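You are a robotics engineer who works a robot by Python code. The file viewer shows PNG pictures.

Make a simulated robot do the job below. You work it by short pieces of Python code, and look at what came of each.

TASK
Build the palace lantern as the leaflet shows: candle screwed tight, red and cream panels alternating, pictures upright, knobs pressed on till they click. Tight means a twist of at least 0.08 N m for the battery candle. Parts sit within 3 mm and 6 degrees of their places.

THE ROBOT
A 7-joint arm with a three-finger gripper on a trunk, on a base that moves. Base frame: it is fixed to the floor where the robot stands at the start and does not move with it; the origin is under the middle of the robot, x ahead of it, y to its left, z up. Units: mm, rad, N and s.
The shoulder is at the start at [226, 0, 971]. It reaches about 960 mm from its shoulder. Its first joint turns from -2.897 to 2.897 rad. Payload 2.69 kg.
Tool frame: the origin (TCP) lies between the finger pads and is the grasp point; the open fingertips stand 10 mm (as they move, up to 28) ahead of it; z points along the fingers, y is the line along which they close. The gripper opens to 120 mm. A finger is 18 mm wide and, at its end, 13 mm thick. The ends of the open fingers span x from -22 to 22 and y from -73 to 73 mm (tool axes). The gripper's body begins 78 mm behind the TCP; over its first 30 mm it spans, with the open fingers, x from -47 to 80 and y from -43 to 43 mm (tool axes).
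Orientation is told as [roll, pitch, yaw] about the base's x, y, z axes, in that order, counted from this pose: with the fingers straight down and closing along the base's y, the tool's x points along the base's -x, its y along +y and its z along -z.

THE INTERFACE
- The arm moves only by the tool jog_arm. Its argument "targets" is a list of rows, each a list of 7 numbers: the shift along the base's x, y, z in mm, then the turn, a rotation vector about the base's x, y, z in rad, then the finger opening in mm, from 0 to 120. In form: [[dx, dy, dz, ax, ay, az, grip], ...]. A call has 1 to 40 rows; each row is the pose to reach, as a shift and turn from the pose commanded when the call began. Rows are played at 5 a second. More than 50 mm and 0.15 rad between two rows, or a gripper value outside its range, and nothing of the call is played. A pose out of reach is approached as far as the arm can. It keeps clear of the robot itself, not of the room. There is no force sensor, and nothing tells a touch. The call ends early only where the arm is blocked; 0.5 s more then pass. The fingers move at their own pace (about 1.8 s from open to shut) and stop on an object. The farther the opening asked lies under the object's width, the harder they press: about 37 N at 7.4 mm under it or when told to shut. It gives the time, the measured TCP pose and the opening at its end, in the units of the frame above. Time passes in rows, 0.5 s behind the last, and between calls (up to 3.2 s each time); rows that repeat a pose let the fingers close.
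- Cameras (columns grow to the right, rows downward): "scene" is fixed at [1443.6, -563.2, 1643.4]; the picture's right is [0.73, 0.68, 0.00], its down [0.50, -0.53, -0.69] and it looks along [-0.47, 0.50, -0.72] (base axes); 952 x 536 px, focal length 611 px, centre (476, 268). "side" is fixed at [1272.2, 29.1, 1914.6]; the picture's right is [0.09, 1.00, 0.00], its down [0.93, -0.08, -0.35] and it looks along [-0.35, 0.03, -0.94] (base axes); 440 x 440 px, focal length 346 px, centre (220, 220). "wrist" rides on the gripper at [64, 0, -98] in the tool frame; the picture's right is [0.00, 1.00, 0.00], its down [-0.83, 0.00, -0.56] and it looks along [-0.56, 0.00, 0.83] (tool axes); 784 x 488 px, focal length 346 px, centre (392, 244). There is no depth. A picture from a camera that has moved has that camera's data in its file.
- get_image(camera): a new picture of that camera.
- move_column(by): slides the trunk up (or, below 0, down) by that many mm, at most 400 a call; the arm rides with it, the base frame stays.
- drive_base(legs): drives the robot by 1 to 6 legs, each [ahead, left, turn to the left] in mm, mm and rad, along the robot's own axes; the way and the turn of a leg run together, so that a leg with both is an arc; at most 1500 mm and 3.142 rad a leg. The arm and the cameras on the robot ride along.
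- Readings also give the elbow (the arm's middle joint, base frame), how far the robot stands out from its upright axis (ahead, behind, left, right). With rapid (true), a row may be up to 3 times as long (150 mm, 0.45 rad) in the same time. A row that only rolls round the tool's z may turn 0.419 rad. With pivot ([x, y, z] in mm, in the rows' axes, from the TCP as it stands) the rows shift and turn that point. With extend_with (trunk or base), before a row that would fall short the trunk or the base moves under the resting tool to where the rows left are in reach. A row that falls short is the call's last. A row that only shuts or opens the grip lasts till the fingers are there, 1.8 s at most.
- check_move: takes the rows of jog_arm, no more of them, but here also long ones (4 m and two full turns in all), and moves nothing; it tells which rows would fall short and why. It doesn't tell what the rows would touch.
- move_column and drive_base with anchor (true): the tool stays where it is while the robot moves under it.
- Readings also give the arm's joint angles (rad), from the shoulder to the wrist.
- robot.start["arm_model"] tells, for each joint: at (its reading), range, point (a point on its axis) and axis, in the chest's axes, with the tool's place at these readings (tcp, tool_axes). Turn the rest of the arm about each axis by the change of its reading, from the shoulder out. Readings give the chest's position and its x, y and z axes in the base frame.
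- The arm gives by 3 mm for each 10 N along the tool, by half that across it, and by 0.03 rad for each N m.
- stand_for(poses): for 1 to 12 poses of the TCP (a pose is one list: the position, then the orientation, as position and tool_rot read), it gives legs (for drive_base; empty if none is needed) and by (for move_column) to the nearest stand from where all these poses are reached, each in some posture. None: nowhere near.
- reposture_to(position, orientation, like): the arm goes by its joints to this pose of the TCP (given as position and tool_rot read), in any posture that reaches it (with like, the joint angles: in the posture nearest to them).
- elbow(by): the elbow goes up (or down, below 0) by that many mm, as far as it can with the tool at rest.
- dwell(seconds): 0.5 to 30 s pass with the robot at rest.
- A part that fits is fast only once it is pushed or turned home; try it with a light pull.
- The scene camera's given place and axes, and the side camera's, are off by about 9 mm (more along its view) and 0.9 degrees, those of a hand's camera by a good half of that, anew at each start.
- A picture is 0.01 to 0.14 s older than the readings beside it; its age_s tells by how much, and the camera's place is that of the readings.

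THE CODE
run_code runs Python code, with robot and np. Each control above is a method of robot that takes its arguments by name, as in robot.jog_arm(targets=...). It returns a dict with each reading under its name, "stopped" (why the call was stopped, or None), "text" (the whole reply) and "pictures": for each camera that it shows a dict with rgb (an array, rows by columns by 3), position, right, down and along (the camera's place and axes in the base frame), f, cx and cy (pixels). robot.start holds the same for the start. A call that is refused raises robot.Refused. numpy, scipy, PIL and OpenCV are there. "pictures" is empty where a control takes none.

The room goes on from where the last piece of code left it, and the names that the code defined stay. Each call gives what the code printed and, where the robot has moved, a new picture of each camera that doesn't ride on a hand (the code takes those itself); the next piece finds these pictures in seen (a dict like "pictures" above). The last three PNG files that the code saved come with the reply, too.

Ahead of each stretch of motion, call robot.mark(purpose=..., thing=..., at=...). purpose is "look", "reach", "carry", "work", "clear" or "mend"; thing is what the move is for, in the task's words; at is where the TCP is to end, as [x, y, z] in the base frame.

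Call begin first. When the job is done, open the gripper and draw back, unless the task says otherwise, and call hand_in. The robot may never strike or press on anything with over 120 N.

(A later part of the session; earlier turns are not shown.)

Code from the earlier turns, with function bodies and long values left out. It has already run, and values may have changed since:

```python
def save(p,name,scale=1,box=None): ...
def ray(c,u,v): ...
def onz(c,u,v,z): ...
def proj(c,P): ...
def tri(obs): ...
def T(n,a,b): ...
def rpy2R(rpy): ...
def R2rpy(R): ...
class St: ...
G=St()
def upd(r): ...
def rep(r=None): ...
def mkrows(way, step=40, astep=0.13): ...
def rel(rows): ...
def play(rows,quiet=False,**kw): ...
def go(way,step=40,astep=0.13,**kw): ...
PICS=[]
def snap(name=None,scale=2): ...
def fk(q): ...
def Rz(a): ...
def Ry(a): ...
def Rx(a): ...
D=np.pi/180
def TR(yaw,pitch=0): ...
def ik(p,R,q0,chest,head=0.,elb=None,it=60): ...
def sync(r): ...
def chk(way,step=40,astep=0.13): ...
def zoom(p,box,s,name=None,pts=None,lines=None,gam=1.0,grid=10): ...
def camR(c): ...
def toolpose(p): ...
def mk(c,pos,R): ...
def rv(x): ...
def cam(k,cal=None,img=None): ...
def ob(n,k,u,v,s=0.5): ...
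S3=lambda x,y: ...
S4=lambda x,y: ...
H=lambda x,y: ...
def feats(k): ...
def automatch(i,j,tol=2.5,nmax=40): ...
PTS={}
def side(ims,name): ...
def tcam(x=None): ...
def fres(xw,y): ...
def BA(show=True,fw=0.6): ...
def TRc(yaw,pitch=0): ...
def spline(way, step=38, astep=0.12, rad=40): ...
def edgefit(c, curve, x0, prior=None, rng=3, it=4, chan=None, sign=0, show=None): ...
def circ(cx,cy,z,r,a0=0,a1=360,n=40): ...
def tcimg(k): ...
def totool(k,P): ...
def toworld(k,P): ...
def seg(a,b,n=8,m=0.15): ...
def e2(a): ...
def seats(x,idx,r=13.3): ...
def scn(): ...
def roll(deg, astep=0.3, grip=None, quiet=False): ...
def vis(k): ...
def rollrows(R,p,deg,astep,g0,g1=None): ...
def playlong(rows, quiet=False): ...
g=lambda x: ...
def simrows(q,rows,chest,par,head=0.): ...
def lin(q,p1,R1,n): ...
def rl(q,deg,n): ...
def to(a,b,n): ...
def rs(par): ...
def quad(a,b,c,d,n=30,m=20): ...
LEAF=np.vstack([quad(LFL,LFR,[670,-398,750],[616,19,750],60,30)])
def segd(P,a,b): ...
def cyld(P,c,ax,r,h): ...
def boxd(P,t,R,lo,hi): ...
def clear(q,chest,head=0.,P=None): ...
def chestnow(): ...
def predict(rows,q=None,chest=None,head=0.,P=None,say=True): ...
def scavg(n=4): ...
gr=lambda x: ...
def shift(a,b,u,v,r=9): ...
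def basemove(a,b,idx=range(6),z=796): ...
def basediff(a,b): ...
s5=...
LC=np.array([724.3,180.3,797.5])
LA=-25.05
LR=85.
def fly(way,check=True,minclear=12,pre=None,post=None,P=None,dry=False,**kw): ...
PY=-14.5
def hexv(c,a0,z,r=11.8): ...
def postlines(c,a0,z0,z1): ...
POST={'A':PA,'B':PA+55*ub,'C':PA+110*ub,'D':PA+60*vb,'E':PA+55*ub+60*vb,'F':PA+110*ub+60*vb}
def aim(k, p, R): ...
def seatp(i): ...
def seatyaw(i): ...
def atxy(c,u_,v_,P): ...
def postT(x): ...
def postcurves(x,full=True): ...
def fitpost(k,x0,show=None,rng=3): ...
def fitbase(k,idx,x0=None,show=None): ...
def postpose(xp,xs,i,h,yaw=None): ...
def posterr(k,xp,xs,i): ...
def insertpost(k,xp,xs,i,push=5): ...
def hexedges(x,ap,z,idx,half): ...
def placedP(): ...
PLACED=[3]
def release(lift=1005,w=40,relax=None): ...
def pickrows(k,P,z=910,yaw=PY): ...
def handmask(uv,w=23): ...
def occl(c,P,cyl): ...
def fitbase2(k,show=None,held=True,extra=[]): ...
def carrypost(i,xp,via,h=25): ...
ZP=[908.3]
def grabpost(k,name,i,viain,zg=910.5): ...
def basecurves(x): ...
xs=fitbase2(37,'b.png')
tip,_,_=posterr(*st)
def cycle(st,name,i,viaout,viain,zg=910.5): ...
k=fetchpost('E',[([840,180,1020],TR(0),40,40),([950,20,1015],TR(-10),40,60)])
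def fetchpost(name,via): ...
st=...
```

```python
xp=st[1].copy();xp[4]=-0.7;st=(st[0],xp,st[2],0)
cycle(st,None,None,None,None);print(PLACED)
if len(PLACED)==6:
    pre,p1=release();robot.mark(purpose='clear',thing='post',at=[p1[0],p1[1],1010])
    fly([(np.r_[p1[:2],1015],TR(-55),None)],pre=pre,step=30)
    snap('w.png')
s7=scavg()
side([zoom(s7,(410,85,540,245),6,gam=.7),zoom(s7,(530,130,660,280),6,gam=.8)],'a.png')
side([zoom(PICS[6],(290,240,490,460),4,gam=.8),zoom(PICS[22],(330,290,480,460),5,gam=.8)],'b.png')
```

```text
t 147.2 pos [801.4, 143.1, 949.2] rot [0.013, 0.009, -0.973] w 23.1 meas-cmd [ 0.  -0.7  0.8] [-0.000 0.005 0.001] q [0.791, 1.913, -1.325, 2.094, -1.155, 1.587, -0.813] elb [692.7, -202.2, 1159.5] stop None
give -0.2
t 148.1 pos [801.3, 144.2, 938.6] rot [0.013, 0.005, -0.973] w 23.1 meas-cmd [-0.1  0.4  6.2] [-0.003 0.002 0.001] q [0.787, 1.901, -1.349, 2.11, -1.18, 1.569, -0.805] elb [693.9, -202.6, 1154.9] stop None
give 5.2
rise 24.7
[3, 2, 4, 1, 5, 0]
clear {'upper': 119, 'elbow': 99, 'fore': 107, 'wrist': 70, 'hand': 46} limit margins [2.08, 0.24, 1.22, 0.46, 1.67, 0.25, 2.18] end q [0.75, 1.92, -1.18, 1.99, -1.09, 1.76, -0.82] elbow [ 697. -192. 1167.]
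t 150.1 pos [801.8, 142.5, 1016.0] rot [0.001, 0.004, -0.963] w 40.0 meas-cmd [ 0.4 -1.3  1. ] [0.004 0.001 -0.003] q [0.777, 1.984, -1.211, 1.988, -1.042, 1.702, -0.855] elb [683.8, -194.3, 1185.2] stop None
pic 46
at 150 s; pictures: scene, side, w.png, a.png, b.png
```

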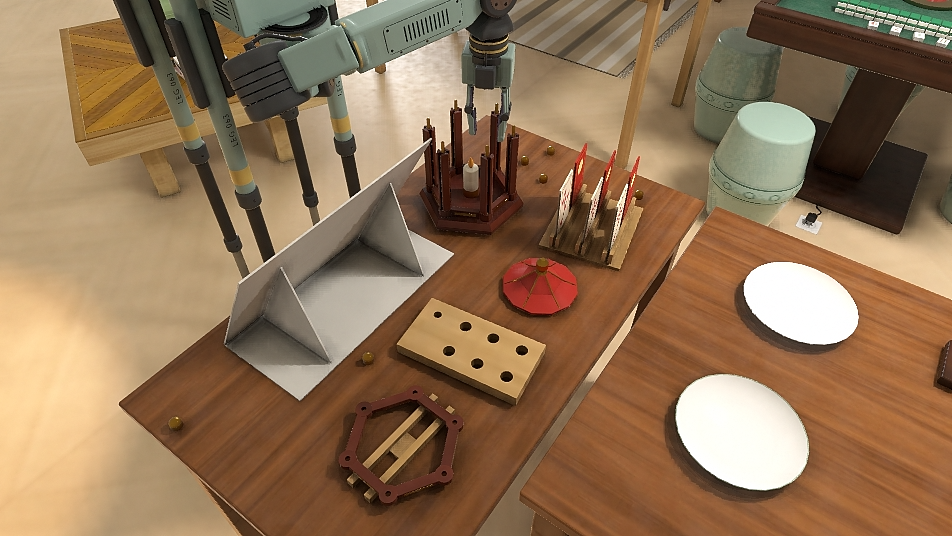

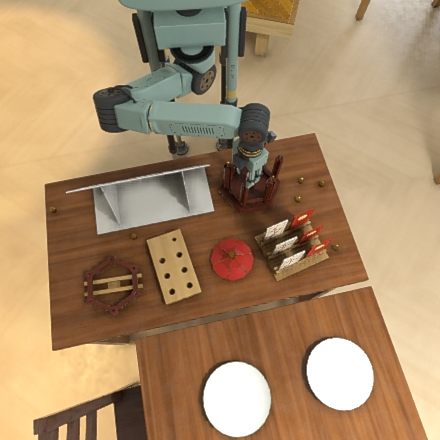

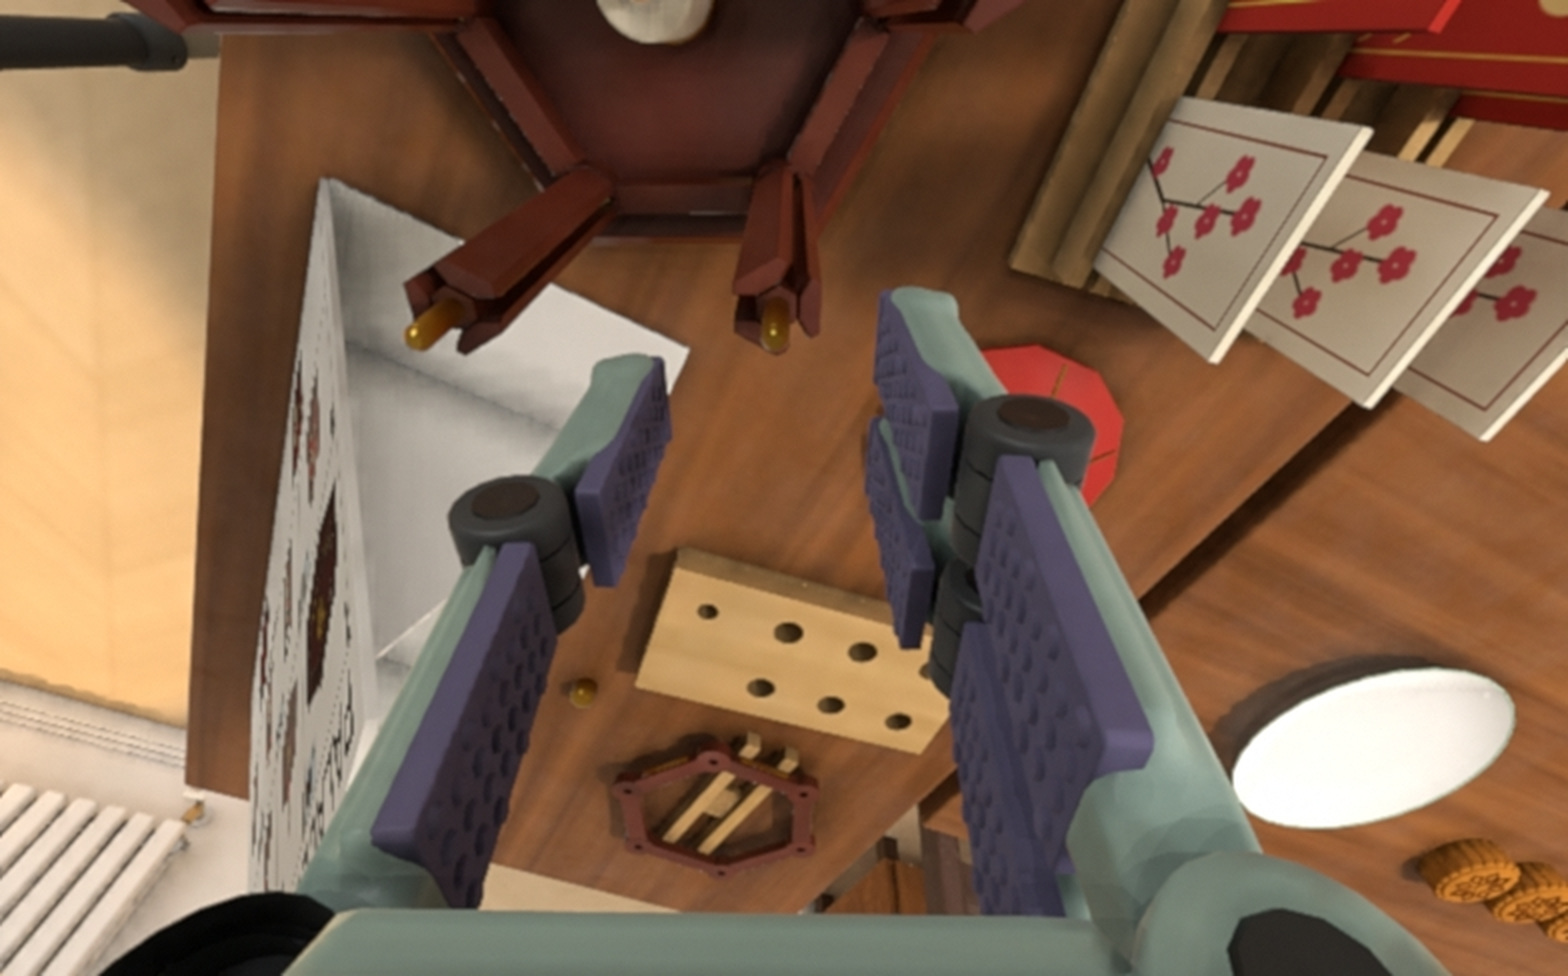

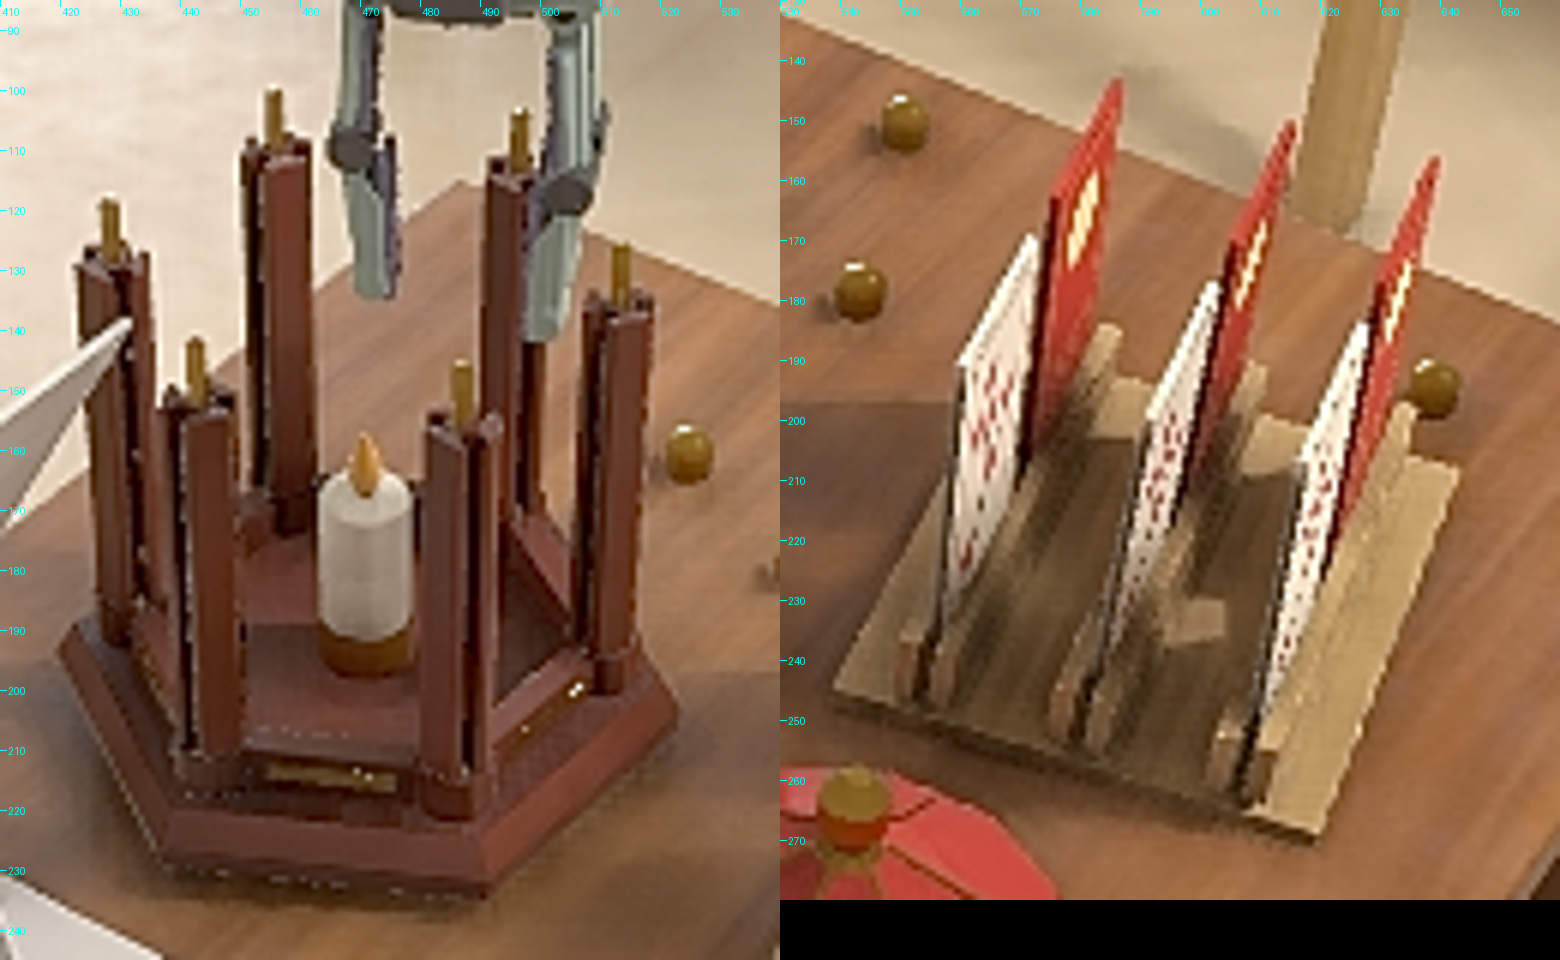

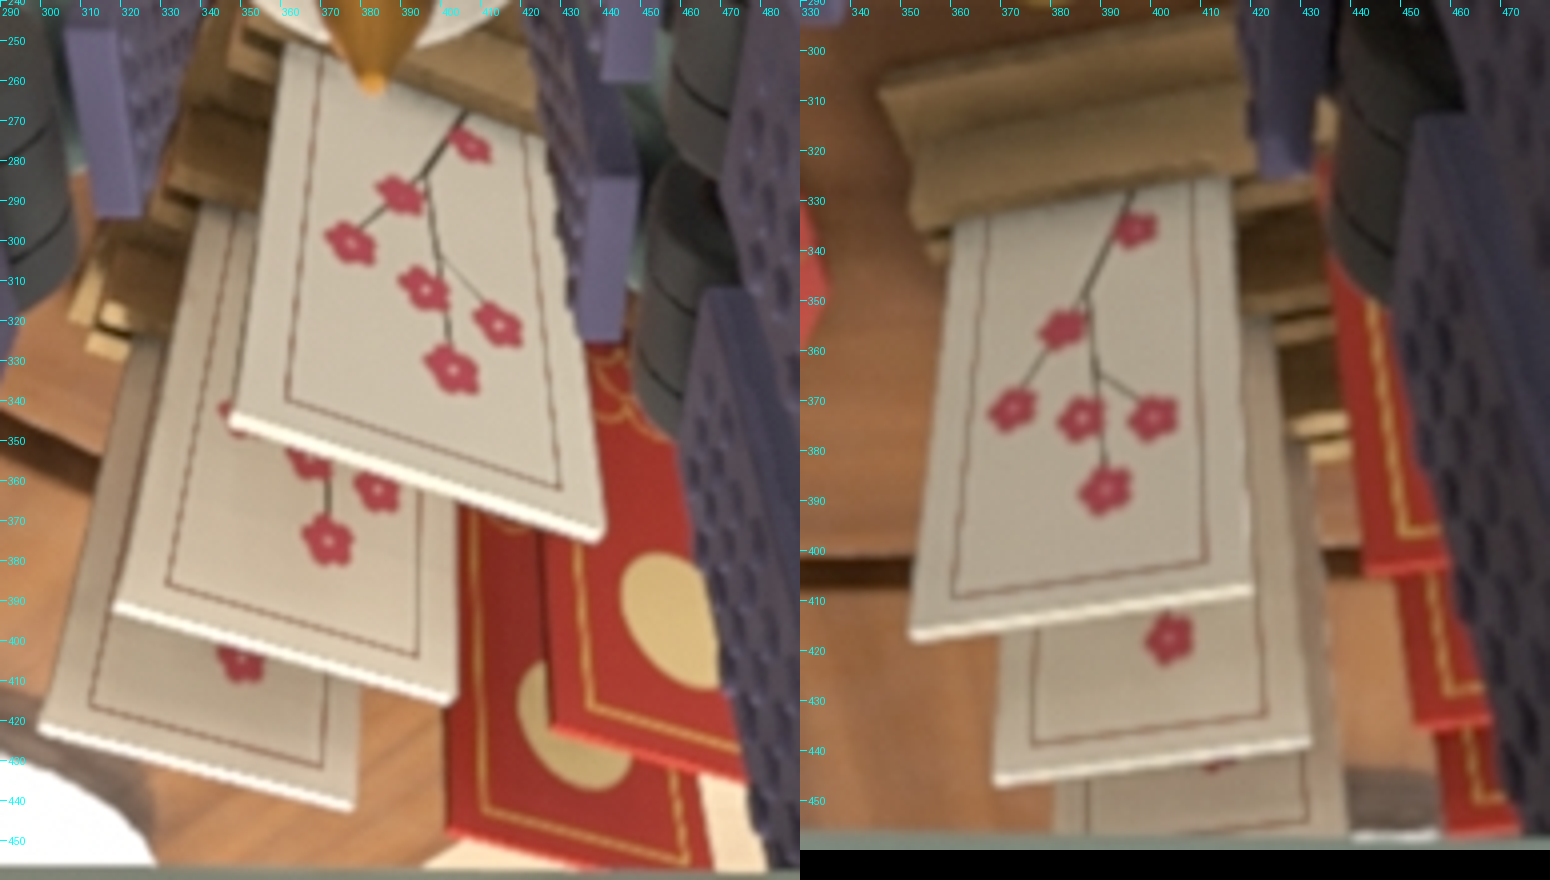

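```python
for n,L in {'qC1a':[(6,347.5,344.5),(22,352.3,417),(46,607,180.3),(7,*H(44,600)),('sc',560.3,190)],'qC1b':[(6,441,373.5),(22,420.3,408),(46,685.5,65),(7,*H(279,738)),('sc',572,169.3)],
 'qC2a':[(6,318.5,391),(22,368.7,446),(46,684.5,203),('sc',591.5,199)],'qC2b':[(6,404.5,414.3),(22,431.7,438.2),(46,773,96.5),('sc',602.5,177)],
 'qC3a':[(6,299.7,422),(46,742.5,219.5),('sc',617,206)],'qC3b':[(6,378.7,441.3),('sc',627.3,183.7)],
 'qR1a':[(22,443.5,404.3),(46,720.5,14.5),('sc',575.6,163.5)],'qR1b':[('sc',586.3,143),('sd',*S4(1138,354))],
 'qR2a':[(6,427.5,422),(22,453.3,435),('sc',605.3,171)],'qR2b':[('sc',615.5,150),('sd',*S4(1174,420))],'qR3a':[(6,401.7,447.3),('sc',630,177.5)],'qR3b':[('sc',639.2,156),('sd',*S4(1208,476))]}.items():
    for k_,a,b in L: ob(n,k_,a,b,0.7)
ob('bk1',46,*H(636,683),1);ob('bk2',46,*H(674,566),1);ob('k5',46,*H(582,693),1);ob('k1',22,*H(1072,357),1);ob('k2',22,*H(1194,403),1)
for i,q in {3:(455.7,100.2),2:(496.7,103.2),1:(513.5,126),0:(487,145.4),5:(442.6,141.5),4:(428.3,118.3)}.items():
    P=atxy(cam('sc'),*q,seatp(i));print(i,P-seatp(i))
BA(['q','k','seat'])
for n in ('C1','C2','C3','R1','R2','R3'):
    a,b=PTS['q'+n+'a'],PTS['q'+n+'b'];print(n,(a+b)/2,np.linalg.norm(b-a).round(1),(np.arctan2(*(b-a)[1::-1])/D).round(1))
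```

```text
3 [ -0.4  -0.4 162.4]
2 [ -0.8  -0.7 163.1]
1 [ -1.1  -0.9 161.4]
0 [ -0.7  -0.7 163.3]
5 [ -0.2  -0.2 163.3]
4 [ -0.2  -0.2 162.6]
rms 0.63 w [-1.9  4.1  1.8 -0.3 -9.6 -6.8] +- [0.3 0.1 0.9 0.8 0.7 0.7] sc [-5.7  1.  -7.7 -6.2 -1.  -3.4] sd [-0.1 -0.8  1.7 -1.4 -4.1 -5.1]
k5 [ 883.  -245.4  759.4] [0.4, 0.0, 0.3, 0.8, 0.7, 0.8]
k6 [ 759.2 -535.6  759.6] [0.1, 0.2, 0.1]
k1 [714.5 373.4 757.2] [0.2, 0.1, 0.3, 0.7]
k2 [734.  446.3 757.6] [0.1, 0.1, 0.2, 0.1]
k3 [789.2 349.8 757.9] [0.2, 0.2, 0.4, 0.2]
k4 [980.5 452.3 758.8] [0.1, 0.1]
seat0 [801.1 144.5 798.1] [0.3, 0.1, 0.9, 0.2, 0.3, 0.1]
seat3 [647.2 216.4 797. ] [0.3, 0.5, 0.2, 0.4, 0.7, 0.4]
seat1 [793.7 229.  797.5] [1.0, 0.1, 1.6, 0.6, 0.4]
seat4 [655.  131.6 798.5] [0.6, 0.4, 0.6, 0.1]
qC1a [937.9 201.  895.5] [1.1, 0.3, 0.3, 0.4, 0.6]
qC1b [914.2 269.2 895.4] [1.2, 0.4, 0.7, 0.1, 0.2]
qC2a [996.1 221.2 895.2] [0.5, 0.2, 0.3, 0.5]
qC2b [971.3 289.3 895.4] [1.6, 0.5, 0.9, 0.5]
qC3a [1041.7  237.5  895.8] [0.7, 0.6, 0.2]
qC3b [1017.9  306.4  894.9] [0.0, 0.0]
qR1a [907.6 292.8 894.3] [0.5, 0.3, 1.2]
qR1b [882.7 359.  895.7] [0.1, 0.2]
qR2a [964.6 312.6 894.4] [0.5, 0.5, 0.9]
qR2b [941.8 376.5 898.6] [0.1, 0.1]
qR3a [1010.3  328.1  894.8] [0.2, 0.7]
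qR3b [987.4 394.3 897.1] [0.1, 0.2]
C1 [926.1 235.1 895.5] 72.1 109.2
C2 [983.7 255.2 895.3] 72.5 110.0
C3 [1029.8  272.   895.3] 73.0 109.0
R1 [895.2 325.9 895. ] 70.7 110.7
R2 [953.2 344.5 896.5] 68.0 109.6
R3 [998.8 361.2 895.9] 70.1 109.0
at 150 s; pictures: none, as the robot has not moved
```

```python
PAN={n:(PTS['q'+n+'a']+PTS['q'+n+'b'])/2 for n in ('R1','R2','R3','C1','C2','C3')}
for n in ('R1','R2','R3'): PAN[n]=PTS['q'+n+'a']+36.2*e2(109.5)
for n in PAN: PAN[n][2]=895.5
def sidep(j): return LC+LR*np.cos(30*D)*e2(LA+30+60*j)
SY={0:-85,1:-25,2:-145,3:-85,4:-25,5:-145}
def simplan(legs,q,chest,p,R,P=None,head=0.):
    sv=(G.p,G.R,G.grip);G.p,G.R=np.array(p,float),R;res=[]
    try:
        for nm,way in legs:
            rows=spline(way);Q,m,mg=predict(rows,q,chest,head,P,say=False);q=Q[-1];G.p,G.R=rows[-1][0],rows[-1][1]
            kk=min(m,key=m.get);res.append('%s:%s%d/%.2f(j%d)'%(nm,kk[0],m[kk],mg.min(),mg.argmin()+1))
    finally: G.p,G.R,G.grip=sv
    return res,q
def panlegs(order):
    L=[];last=None
    for n,j in order:
        P=PAN[n];S=sidep(j);Ry_=TR(SY[j]+.0)
        L+=[(n,([(last+[0,0,70],None,None)] if last is not None else [])+[(P+[-10,0,110],TR(-70.5),None),(P+[0,0,0],TR(-70.5),None)]),('s%d'%j,[(P+[0,0,160],TR(-70.5),None),(np.r_[S[:2]*.6+P[:2]*.4,1120],Ry_,None),(np.r_[S[:2],1120],Ry_,None,15),(np.r_[S[:2],936],Ry_,None)])];last=np.r_[S[:2],936]
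    return L
order=[('R1',3),('R2',1),('R3',5),('C1',4),('C2',2),('C3',0)]
qn=G.last['joint angles'];chn=chestnow()[0]
for d in [(0,0),(-45,200),(-45,250),(-60,290)]:
    res,_=simplan(panlegs(order),qn,chn+[*d,0],G.p+[*d,0],G.R,placedP()[:len(LEAF)]);print(d,res)
```

```text
(0, 0) ['R1:e30/0.20(j2)', 's3:e34/0.10(j6)', 'R2:e25/0.12(j4)', 's1:e29/0.08(j6)', 'R3:e26/0.22(j6)', 's5:h22/0.08(j2)', 'C1:h24/0.23(j6)', 's4:e35/0.08(j6)', 'C2:e27/0.14(j4)', 's2:e31/0.07(j2)', 'C3:e20/0.21(j6)', 's0:e24/0.07(j2)']
(-45, 200) ['R1:e48/0.21(j2)', 's3:e54/0.07(j6)', 'R2:e44/0.11(j4)', 's1:e49/0.07(j6)', 'R3:e50/0.23(j2)', 's5:h22/0.07(j6)', 'C1:h24/0.24(j6)', 's4:h35/0.06(j6)', 'C2:h36/0.22(j2)', 's2:e50/0.09(j2)', 'C3:e40/0.19(j4)', 's0:e45/0.08(j2)']
(-45, 250) ['R1:e57/0.21(j2)', 's3:e62/0.06(j6)', 'R2:e51/0.14(j4)', 's1:e56/0.07(j6)', 'R3:e61/0.23(j2)', 's5:h22/0.07(j6)', 'C1:h24/0.24(j6)', 's4:h35/0.06(j6)', 'C2:h36/0.22(j2)', 's2:e57/0.09(j2)', 'C3:e48/0.19(j4)', 's0:e52/0.08(j2)']
(-60, 290) ['R1:e78/0.21(j2)', 's3:e81/0.06(j6)', 'R2:e71/0.21(j4)', 's1:e75/0.07(j6)', 'R3:e87/0.23(j2)', 's5:h22/0.07(j6)', 'C1:h24/0.24(j6)', 's4:h35/0.06(j6)', 'C2:h36/0.22(j2)', 's2:e75/0.09(j2)', 'C3:e75/0.21(j6)', 's0:e79/0.07(j2)']
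at 150 s; pictures: none, as the robot has not moved
```

```python
def drive(legs,anchor=False):
    e=G.mp-G.p;eR=G.mR@G.R.T
    r=upd(robot.drive_base(legs=legs,**({'anchor':True} if anchor else {})));G.p=G.mp-e*0.7;G.R=eR.T@G.mR
    print(r['text']);return r
robot.mark(purpose='reach',thing='red panel',at=[895,327,897])
drive([[-55,270,0]])
snap();ka=len(PICS)-1
P=PAN['R1']
fly([(P+[-15,8,110],TR(-70.5),28,40),(P+[0,0,52],TR(-70.5),26)])
snap('w.png');k=len(PICS)-1
def panel_outline(c0,ang,ztop=895.5,w=36.2,t=1.5):
    d=e2(ang);n=e2(ang-90);c0=np.r_[c0[:2],ztop];return [seg(c0-w*d+s*t*n,c0+w*d+s*t*n,20,0) for s in(-1,1)]+[seg(c0+s*w*d-t*n,c0+s*w*d+t*n,3,0) for s in(-1,1)]
c=cam(k);zoom(c,(280,60,500,300),5,'a.png',gam=.8,lines=[proj(c,L) for n in ('R1','C1') for L in panel_outline(PAN[n],109.5)]);save(PICS[ka],'b.png',2)
```

```text
clock: 152.8
position: [746.4, 412.2, 1014.3]
tool_rot: [-0.001, 0.002, -0.964]
width: 40.0
joint angles: [0.777, 1.986, -1.213, 1.988, -1.042, 1.702, -0.853]
elbow: [627.7, 75.1, 1186.7]
trunk travel left (down, up): [-607.0, 6.0]
robot x, y, heading: [149.3, 282.6, 0.002]
stands out: [646.0, 306.0, 306.0, 306.0]
chest position: [274.5, 279.7, 1030.5]
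chest axes: [[1.0, -0.0001, -0.0001], [0.0001, 1.0, 0.0005], [0.0001, -0.0005, 1.0]]
pic 47
clear {'upper': 119, 'elbow': 92, 'fore': 112, 'wrist': 273, 'hand': 251} limit margins [2.09, 0.21, 1.13, 0.59, 1.57, 0.24, 2.0] end q [0.76, 1.84, -1.43, 1.63, -1.29, 1.69, -1.0] elbow [ 649.   67. 1131.]
t 154.7 pos [894.4, 326.7, 949.1] rot [0.004, 0.004, -1.235] w 26.5 meas-cmd [-1.2 -0.2  1.6] [0.005 -0.002 -0.005] q [0.77, 1.864, -1.449, 1.635, -1.267, 1.665, -1.007] elb [642.5, 66.5, 1138.8] stop None
pic 48
at 155 s; pictures: scene, side, w.png, a.png, b.png
```

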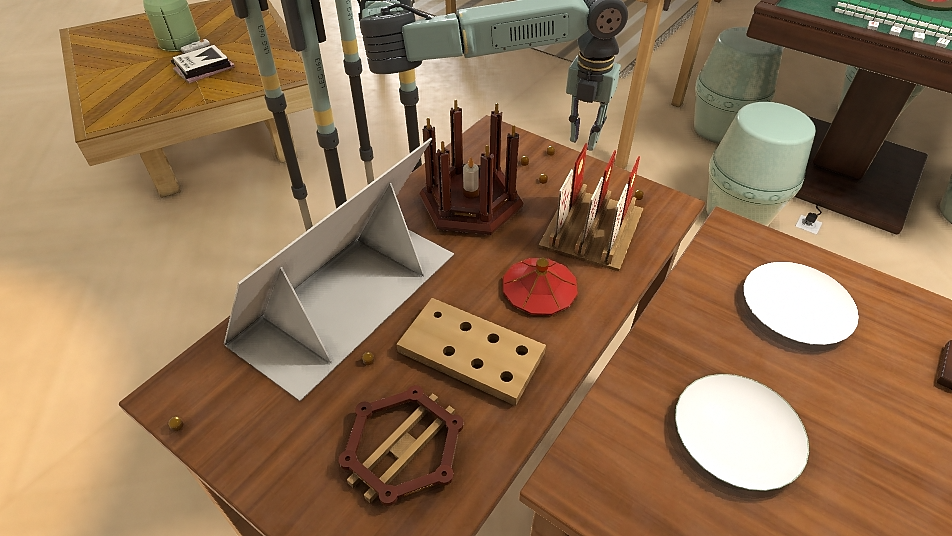

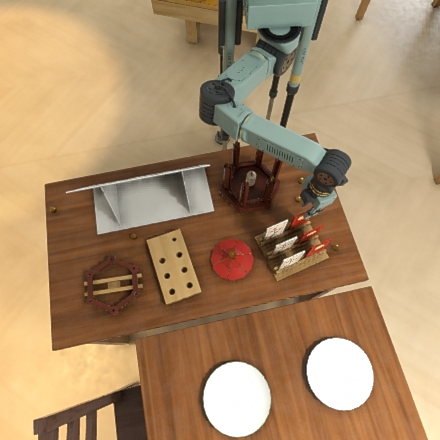

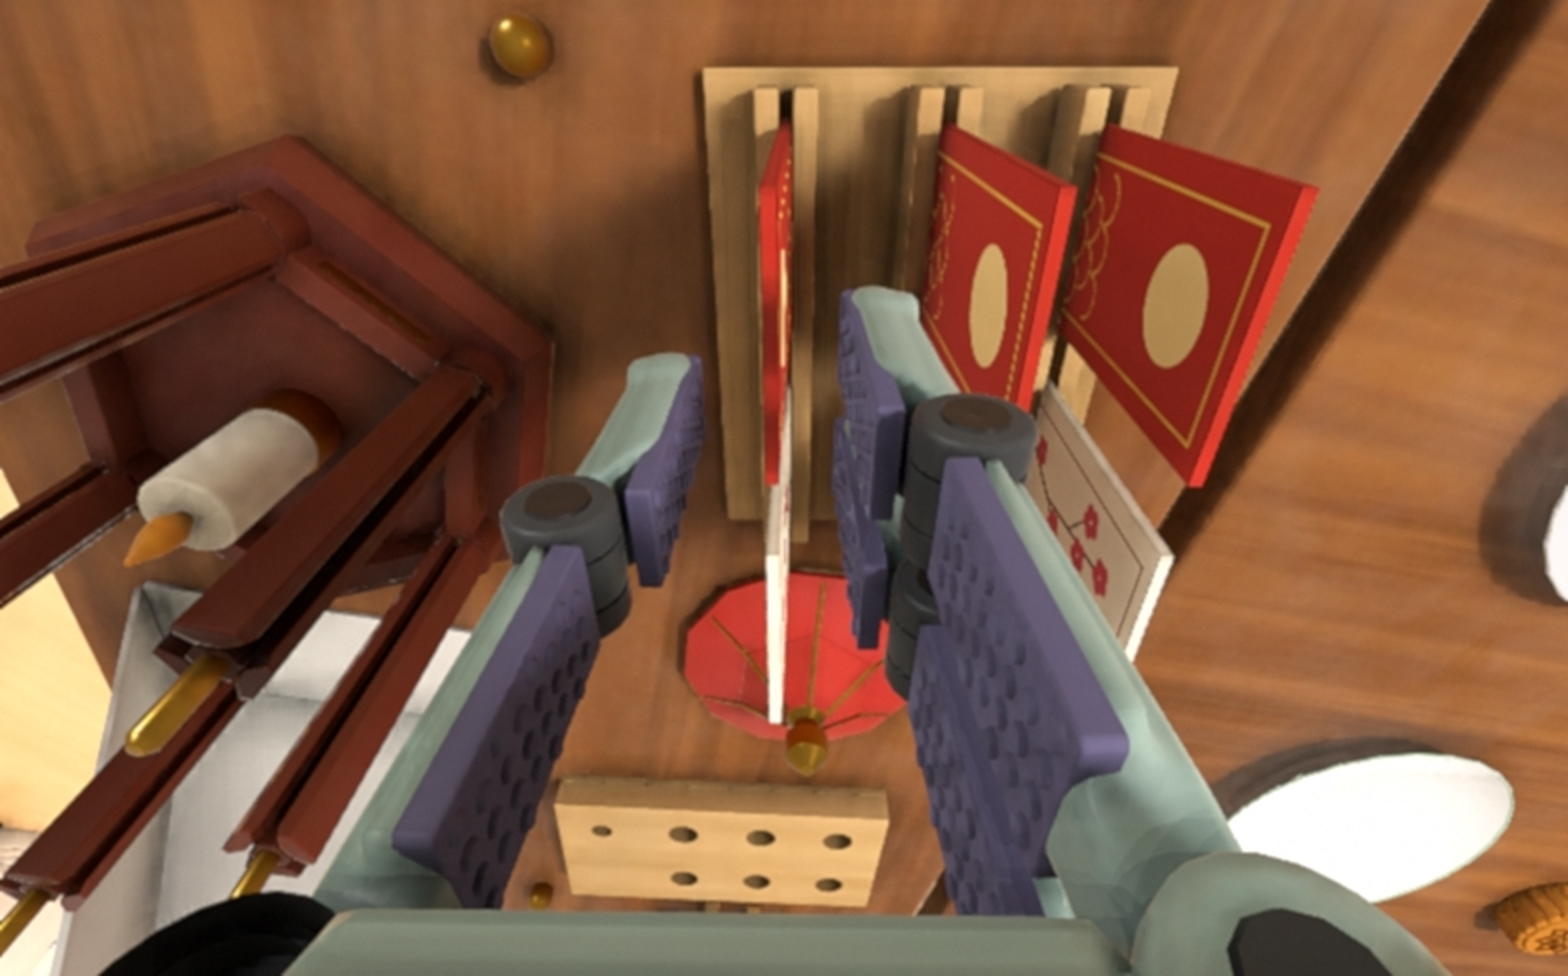

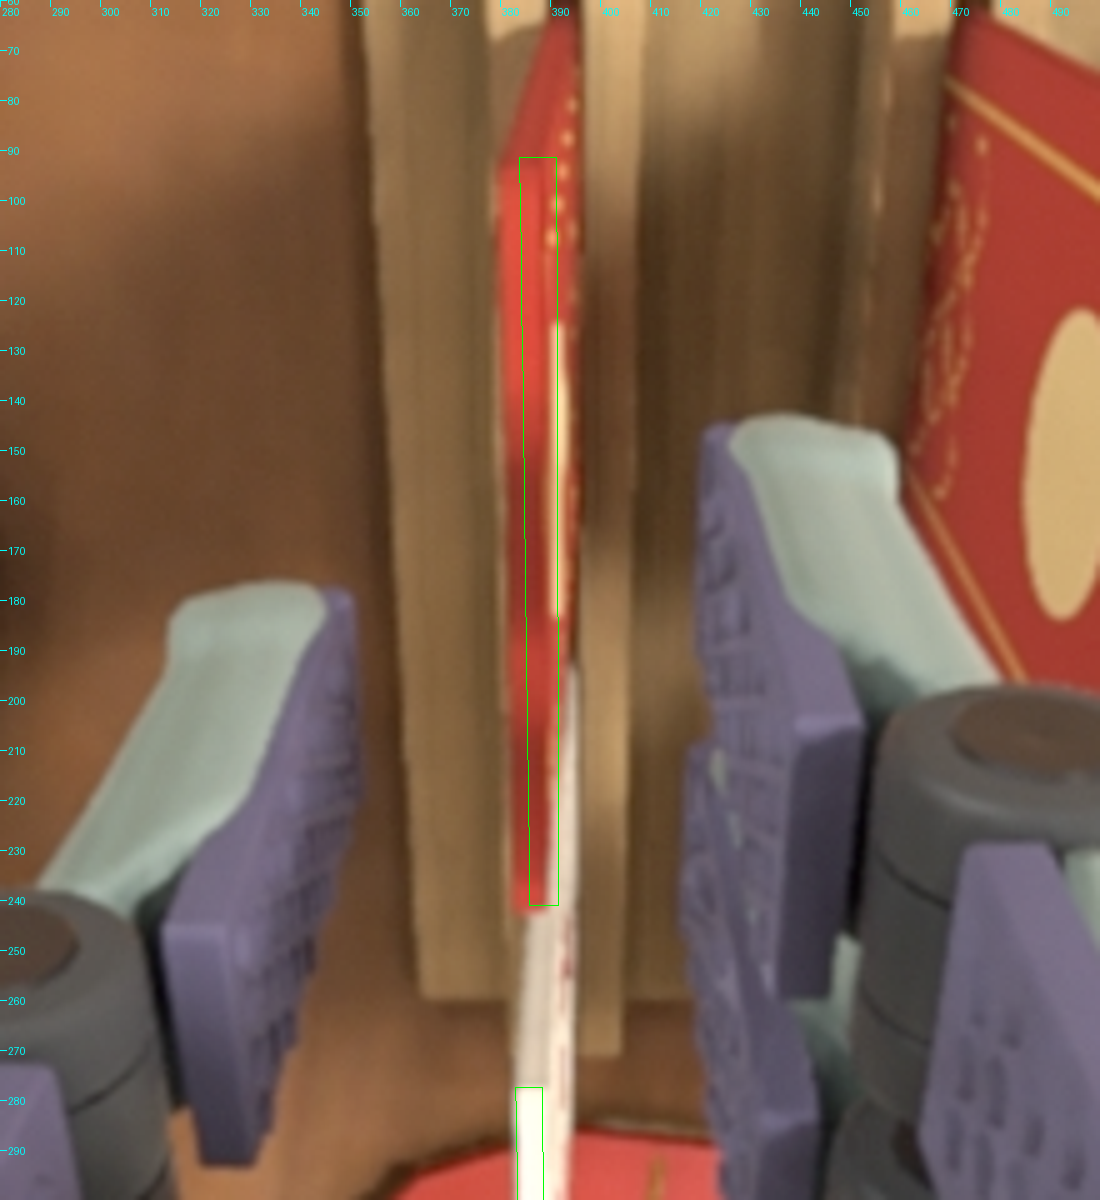

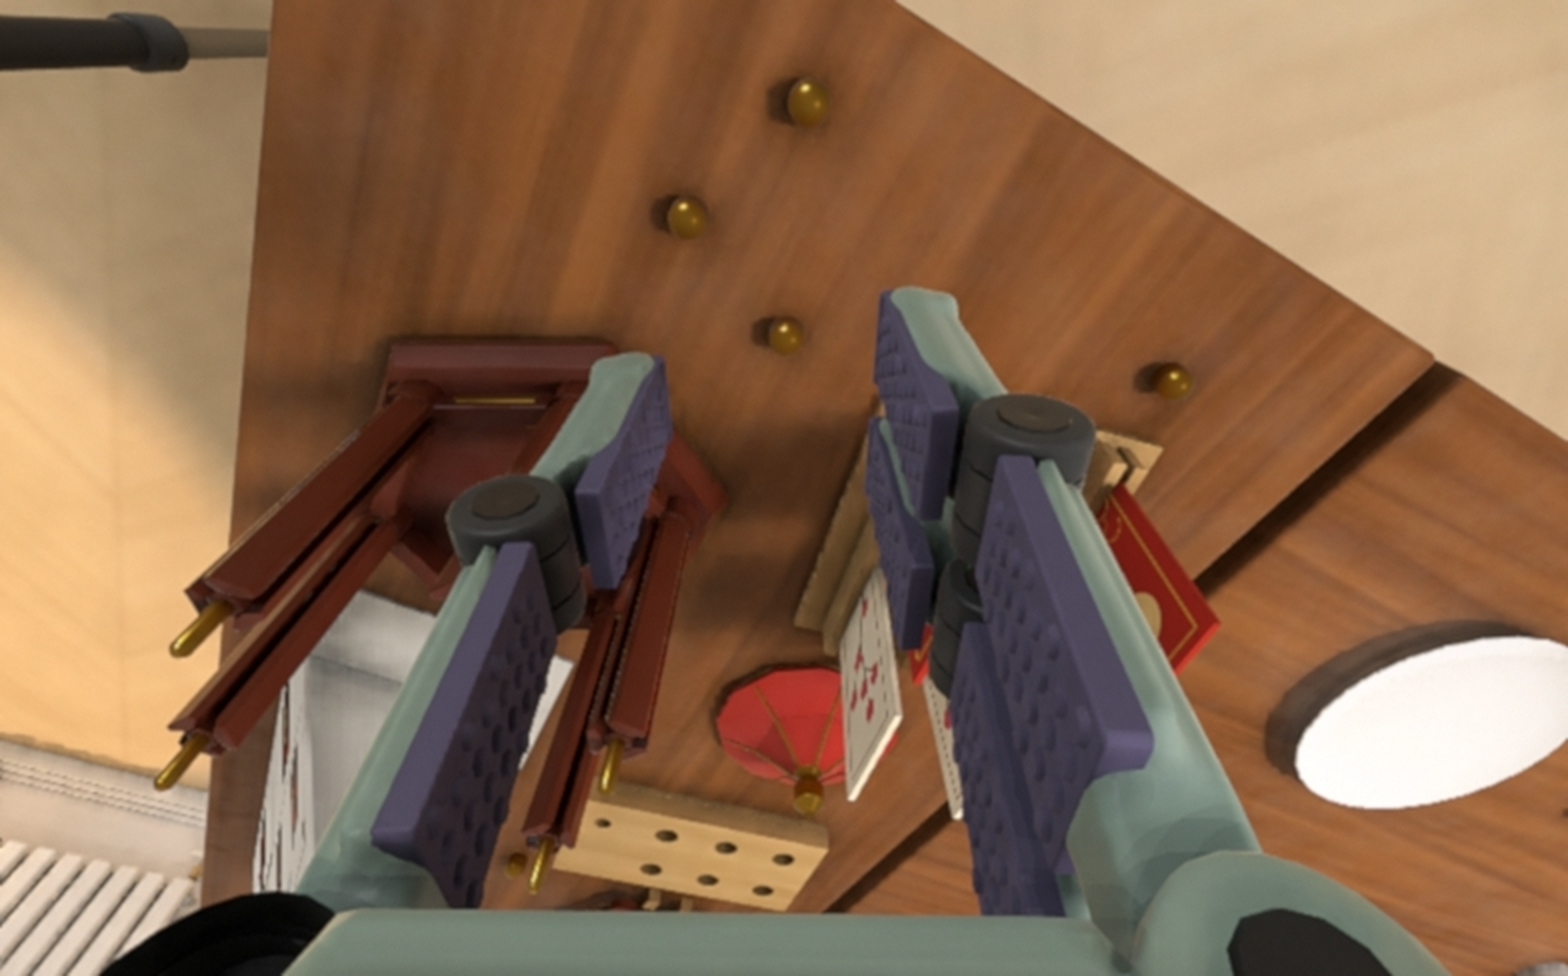

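```python
ob('qR1b',48,383.5,93);ob('qR1a',48,385.8,242.2);ob('qC1b',48,385.8,277.5);ob('qC1a',48,*H(775,723),.7)
ob('qR2b',48,*H(1068,187),.7);ob('qR3b',48,*H(1310,188),.7);ob('qR3a',48,*H(1195,486),.7);ob('qC3b',48,*H(1166,555),.7);ob('qC1a',47,*H(850,797),.7);ob('qC1b',47,*H(897,716),.7);ob('qR3b',47,*H(1216,622),.7)
for n,q in dict(k2=(808,102),k1=(687,217),k3=(786,335),k4=(1173,380)).items(): ob(n,47,*H(*q),1)
ob('k3',48,*H(520,45),1.5);ob('tc2',47,*H(1433,356),1)
print([automatch(*ij) for ij in [(47,48),(46,48),(46,47),(19,46)]])
BA(['q','k'])
c=cam(48);Rr=np.array([e2(19.5),e2(109.5),[0,0,1]])
for n in ('C1','C2','C3','R1','R2','R3'):
    a,b=PTS['q'+n+'a'],PTS['q'+n+'b'];print(n,Rr@((a+b)/2),np.linalg.norm(b-a).round(1),(np.arctan2(*(b-a)[1::-1])/D).round(1))
zoom(c,(340,25,600,95),6,'a.png',gam=.8)
for z in (777,782,787):
    print(z,[np.round(Rr@onz(c,*H(*q),z),1) for q in [(779,89),(793,89),(943,89),(959,89),(1110,89),(1126,89)]],np.round(Rr@onz(c,404.5,271,z),1),np.round(Rr@onz(c,409,44.5,z),1))
```

```text
[19, 5, 5, 21]
rms 0.62 w [-1.9  4.1  1.9 -0.6 -9.5 -6.9] +- [0.2 0.1 0.9 0.7 0.6 0.6] sc [-5.6  1.2 -7.9 -6.2 -1.2 -3.5] sd [-1.3  0.   2.6 -2.7 -4.5 -5.5]
k5 [ 883.1 -245.4  759.4] [0.4, 0.0, 0.3, 0.8, 0.7, 0.9]
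k6 [ 759.3 -535.6  759.6] [0.1, 0.1, 0.1]
k1 [715.  372.7 758.2] [0.1, 0.3, 0.1, 1.1, 0.7]
k2 [734.4 446.  758. ] [0.1, 0.2, 0.2, 0.4, 0.8]
k3 [789.3 350.3 757.5] [0.2, 0.1, 0.4, 0.3, 0.6, 0.2]
k4 [980.  453.  757.9] [0.2, 0.1, 0.2]
qC1a [938.3 201.1 895.3] [0.9, 0.1, 0.7, 0.5, 0.8, 0.7, 0.8]
qC1b [914.1 269.2 895.4] [1.0, 0.4, 0.6, 0.2, 0.2, 0.2, 0.5]
qC2a [996.  221.2 895.2] [0.5, 0.1, 0.4, 0.5]
qC2b [971.2 289.3 895.5] [1.5, 0.4, 0.8, 0.5]
qC3a [1041.6  237.5  895.8] [0.8, 0.6, 0.2]
qC3b [1017.8  306.3  895. ] [0.1, 0.1, 0.0]
qR1a [906.4 292.1 895.9] [0.9, 0.5, 1.5, 0.1]
qR1b [882.1 359.9 894.9] [0.1, 0.1, 0.0]
qR2a [964.6 312.5 894.5] [0.5, 0.5, 0.9]
qR2b [939.7 380.1 895.2] [0.2, 0.7, 0.0]
qR3a [1010.6  328.2  894.9] [0.3, 0.8, 0.1]
qR3b [986.  396.3 894.8] [0.3, 0.3, 0.2, 0.8]
C1 [951.6 -87.5 895.3] 72.2 109.5
C2 [1012.4  -87.7  895.4] 72.5 110.0
C3 [1061.4  -87.4  895.4] 72.8 109.1
R1 [951.8   8.8 895.4] 71.9 109.7
R2 [1013.1    8.6  894.9] 72.0 110.2
R3 [1062.     8.2  894.8] 72.3 109.8
777 [array([952.5,  54.5, 777. ]), array([957.3,  54.5, 777. ]), array([1007.9,   54.5,  777. ]), array([1013.2,   54.5,  777. ]), array([1064. ,   54.5,  777. ]), array([1069.4,   54.5,  777. ])] [ 966.3 -139.2  777. ] [965.7  54.5 777. ]
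782 [array([952.6,  54.8, 782. ]), array([957.2,  54.8, 782. ]), array([1006.9,   54.8,  782. ]), array([1012.2,   54.8,  782. ]), array([1062. ,   54.8,  782. ]), array([1067.3,   54.8,  782. ])] [ 966.1 -135.3  782. ] [965.5  54.8 782. ]
787 [array([952.7,  55.2, 787. ]), array([957.2,  55.2, 787. ]), array([1005.9,   55.1,  787. ]), array([1011.1,   55.1,  787. ]), array([1060. ,   55.1,  787. ]), array([1065.2,   55.1,  787. ])] [ 965.9 -131.4  787. ] [965.4  55.1 787. ]
at 155 s; pictures: a.png
```

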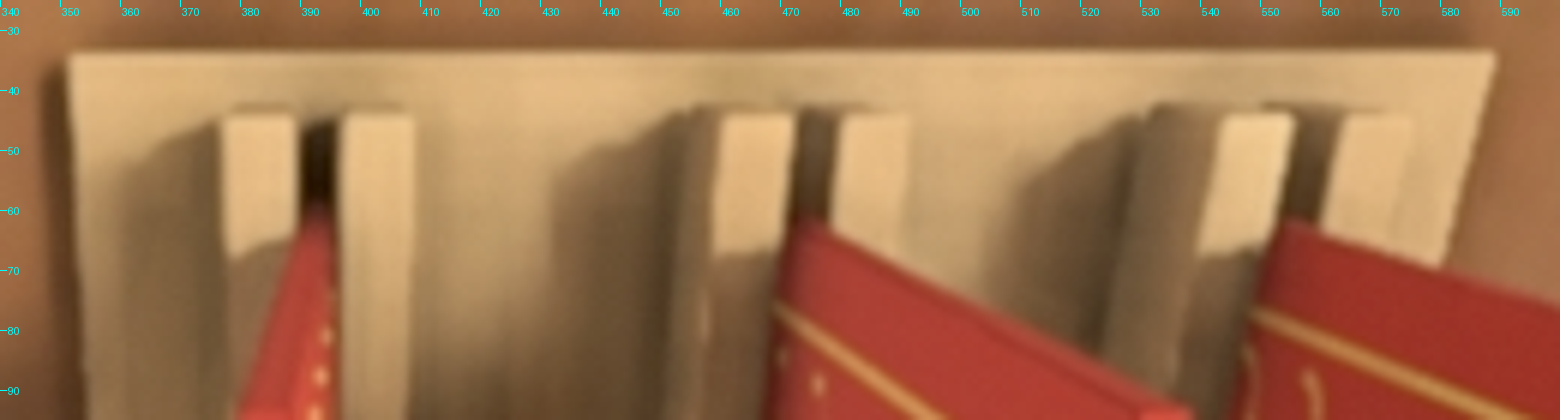

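```python
SLOT={'1':954.9,'2':1009.7,'3':1064.7};RY=-70.4
def slotp(n): return Rr.T@np.array([SLOT[n[1]],8.5 if n[0]=='R' else -87.5,895.2])
def grabpanel(k,n):
    p,Rc=aim(k,slotp(n),TR(RY))
    if fly(None,pre=mkrows([(p+[0,0,25],Rc,24,30),(p,Rc,20,13),(None,None,0)]),minclear=22) is None: return None
    snap();ZP[0]=cam(len(PICS)-1)['tp'][2]
    robot.mark(purpose='carry',thing=('red' if n[0]=='R' else 'cream')+' panel',at=[*map(float,sidep(dict(order)[n])[:2]),936])
    go([(G.p+[0,0,30],None,None,10),(G.p+[0,0,50],None,None,20)])
    snap();return len(PICS)-1
k=grabpanel(48,'R1')
save(PICS[k],'w.png',2);side([zoom(PICS[kk],(360,40,420,170),9,gam=.8) for kk in (k-1,k)]+[zoom(PICS[k],(360,160,420,330),7,gam=.8)],'a.png')
zoom(scavg(),(540,90,660,260),6,'b.png',gam=.8)
```

```text
clear {'upper': 106, 'elbow': 74, 'fore': 91, 'wrist': 269, 'hand': 252} limit margins [2.09, 0.32, 1.04, 0.89, 1.52, 0.36, 1.99] end q [0.77, 1.8, -1.53, 1.67, -1.34, 1.59, -1.0] elbow [ 651.   64. 1114.]
t 156.6 pos [895.7, 326.6, 895.1] rot [-0.005, 0.0, -1.227] w 3.9 meas-cmd [-2.5 -0.1  1.5] [0.003 0.002 0.000] q [0.766, 1.799, -1.522, 1.672, -1.335, 1.6, -1.0] elb [653.0, 62.5, 1111.8] stop None
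pic 49
t 157.9 pos [897.5, 327.1, 944.4] rot [-0.007, -0.001, -1.227] w 3.9 meas-cmd [-0.7  0.4  0.8] [0.002 0.004 0.000] q [0.754, 1.861, -1.459, 1.616, -1.271, 1.67, -1.021] elb [650.1, 67.0, 1136.1] stop None
pic 50
at 158 s; pictures: scene, side, w.png, a.png, b.png
```

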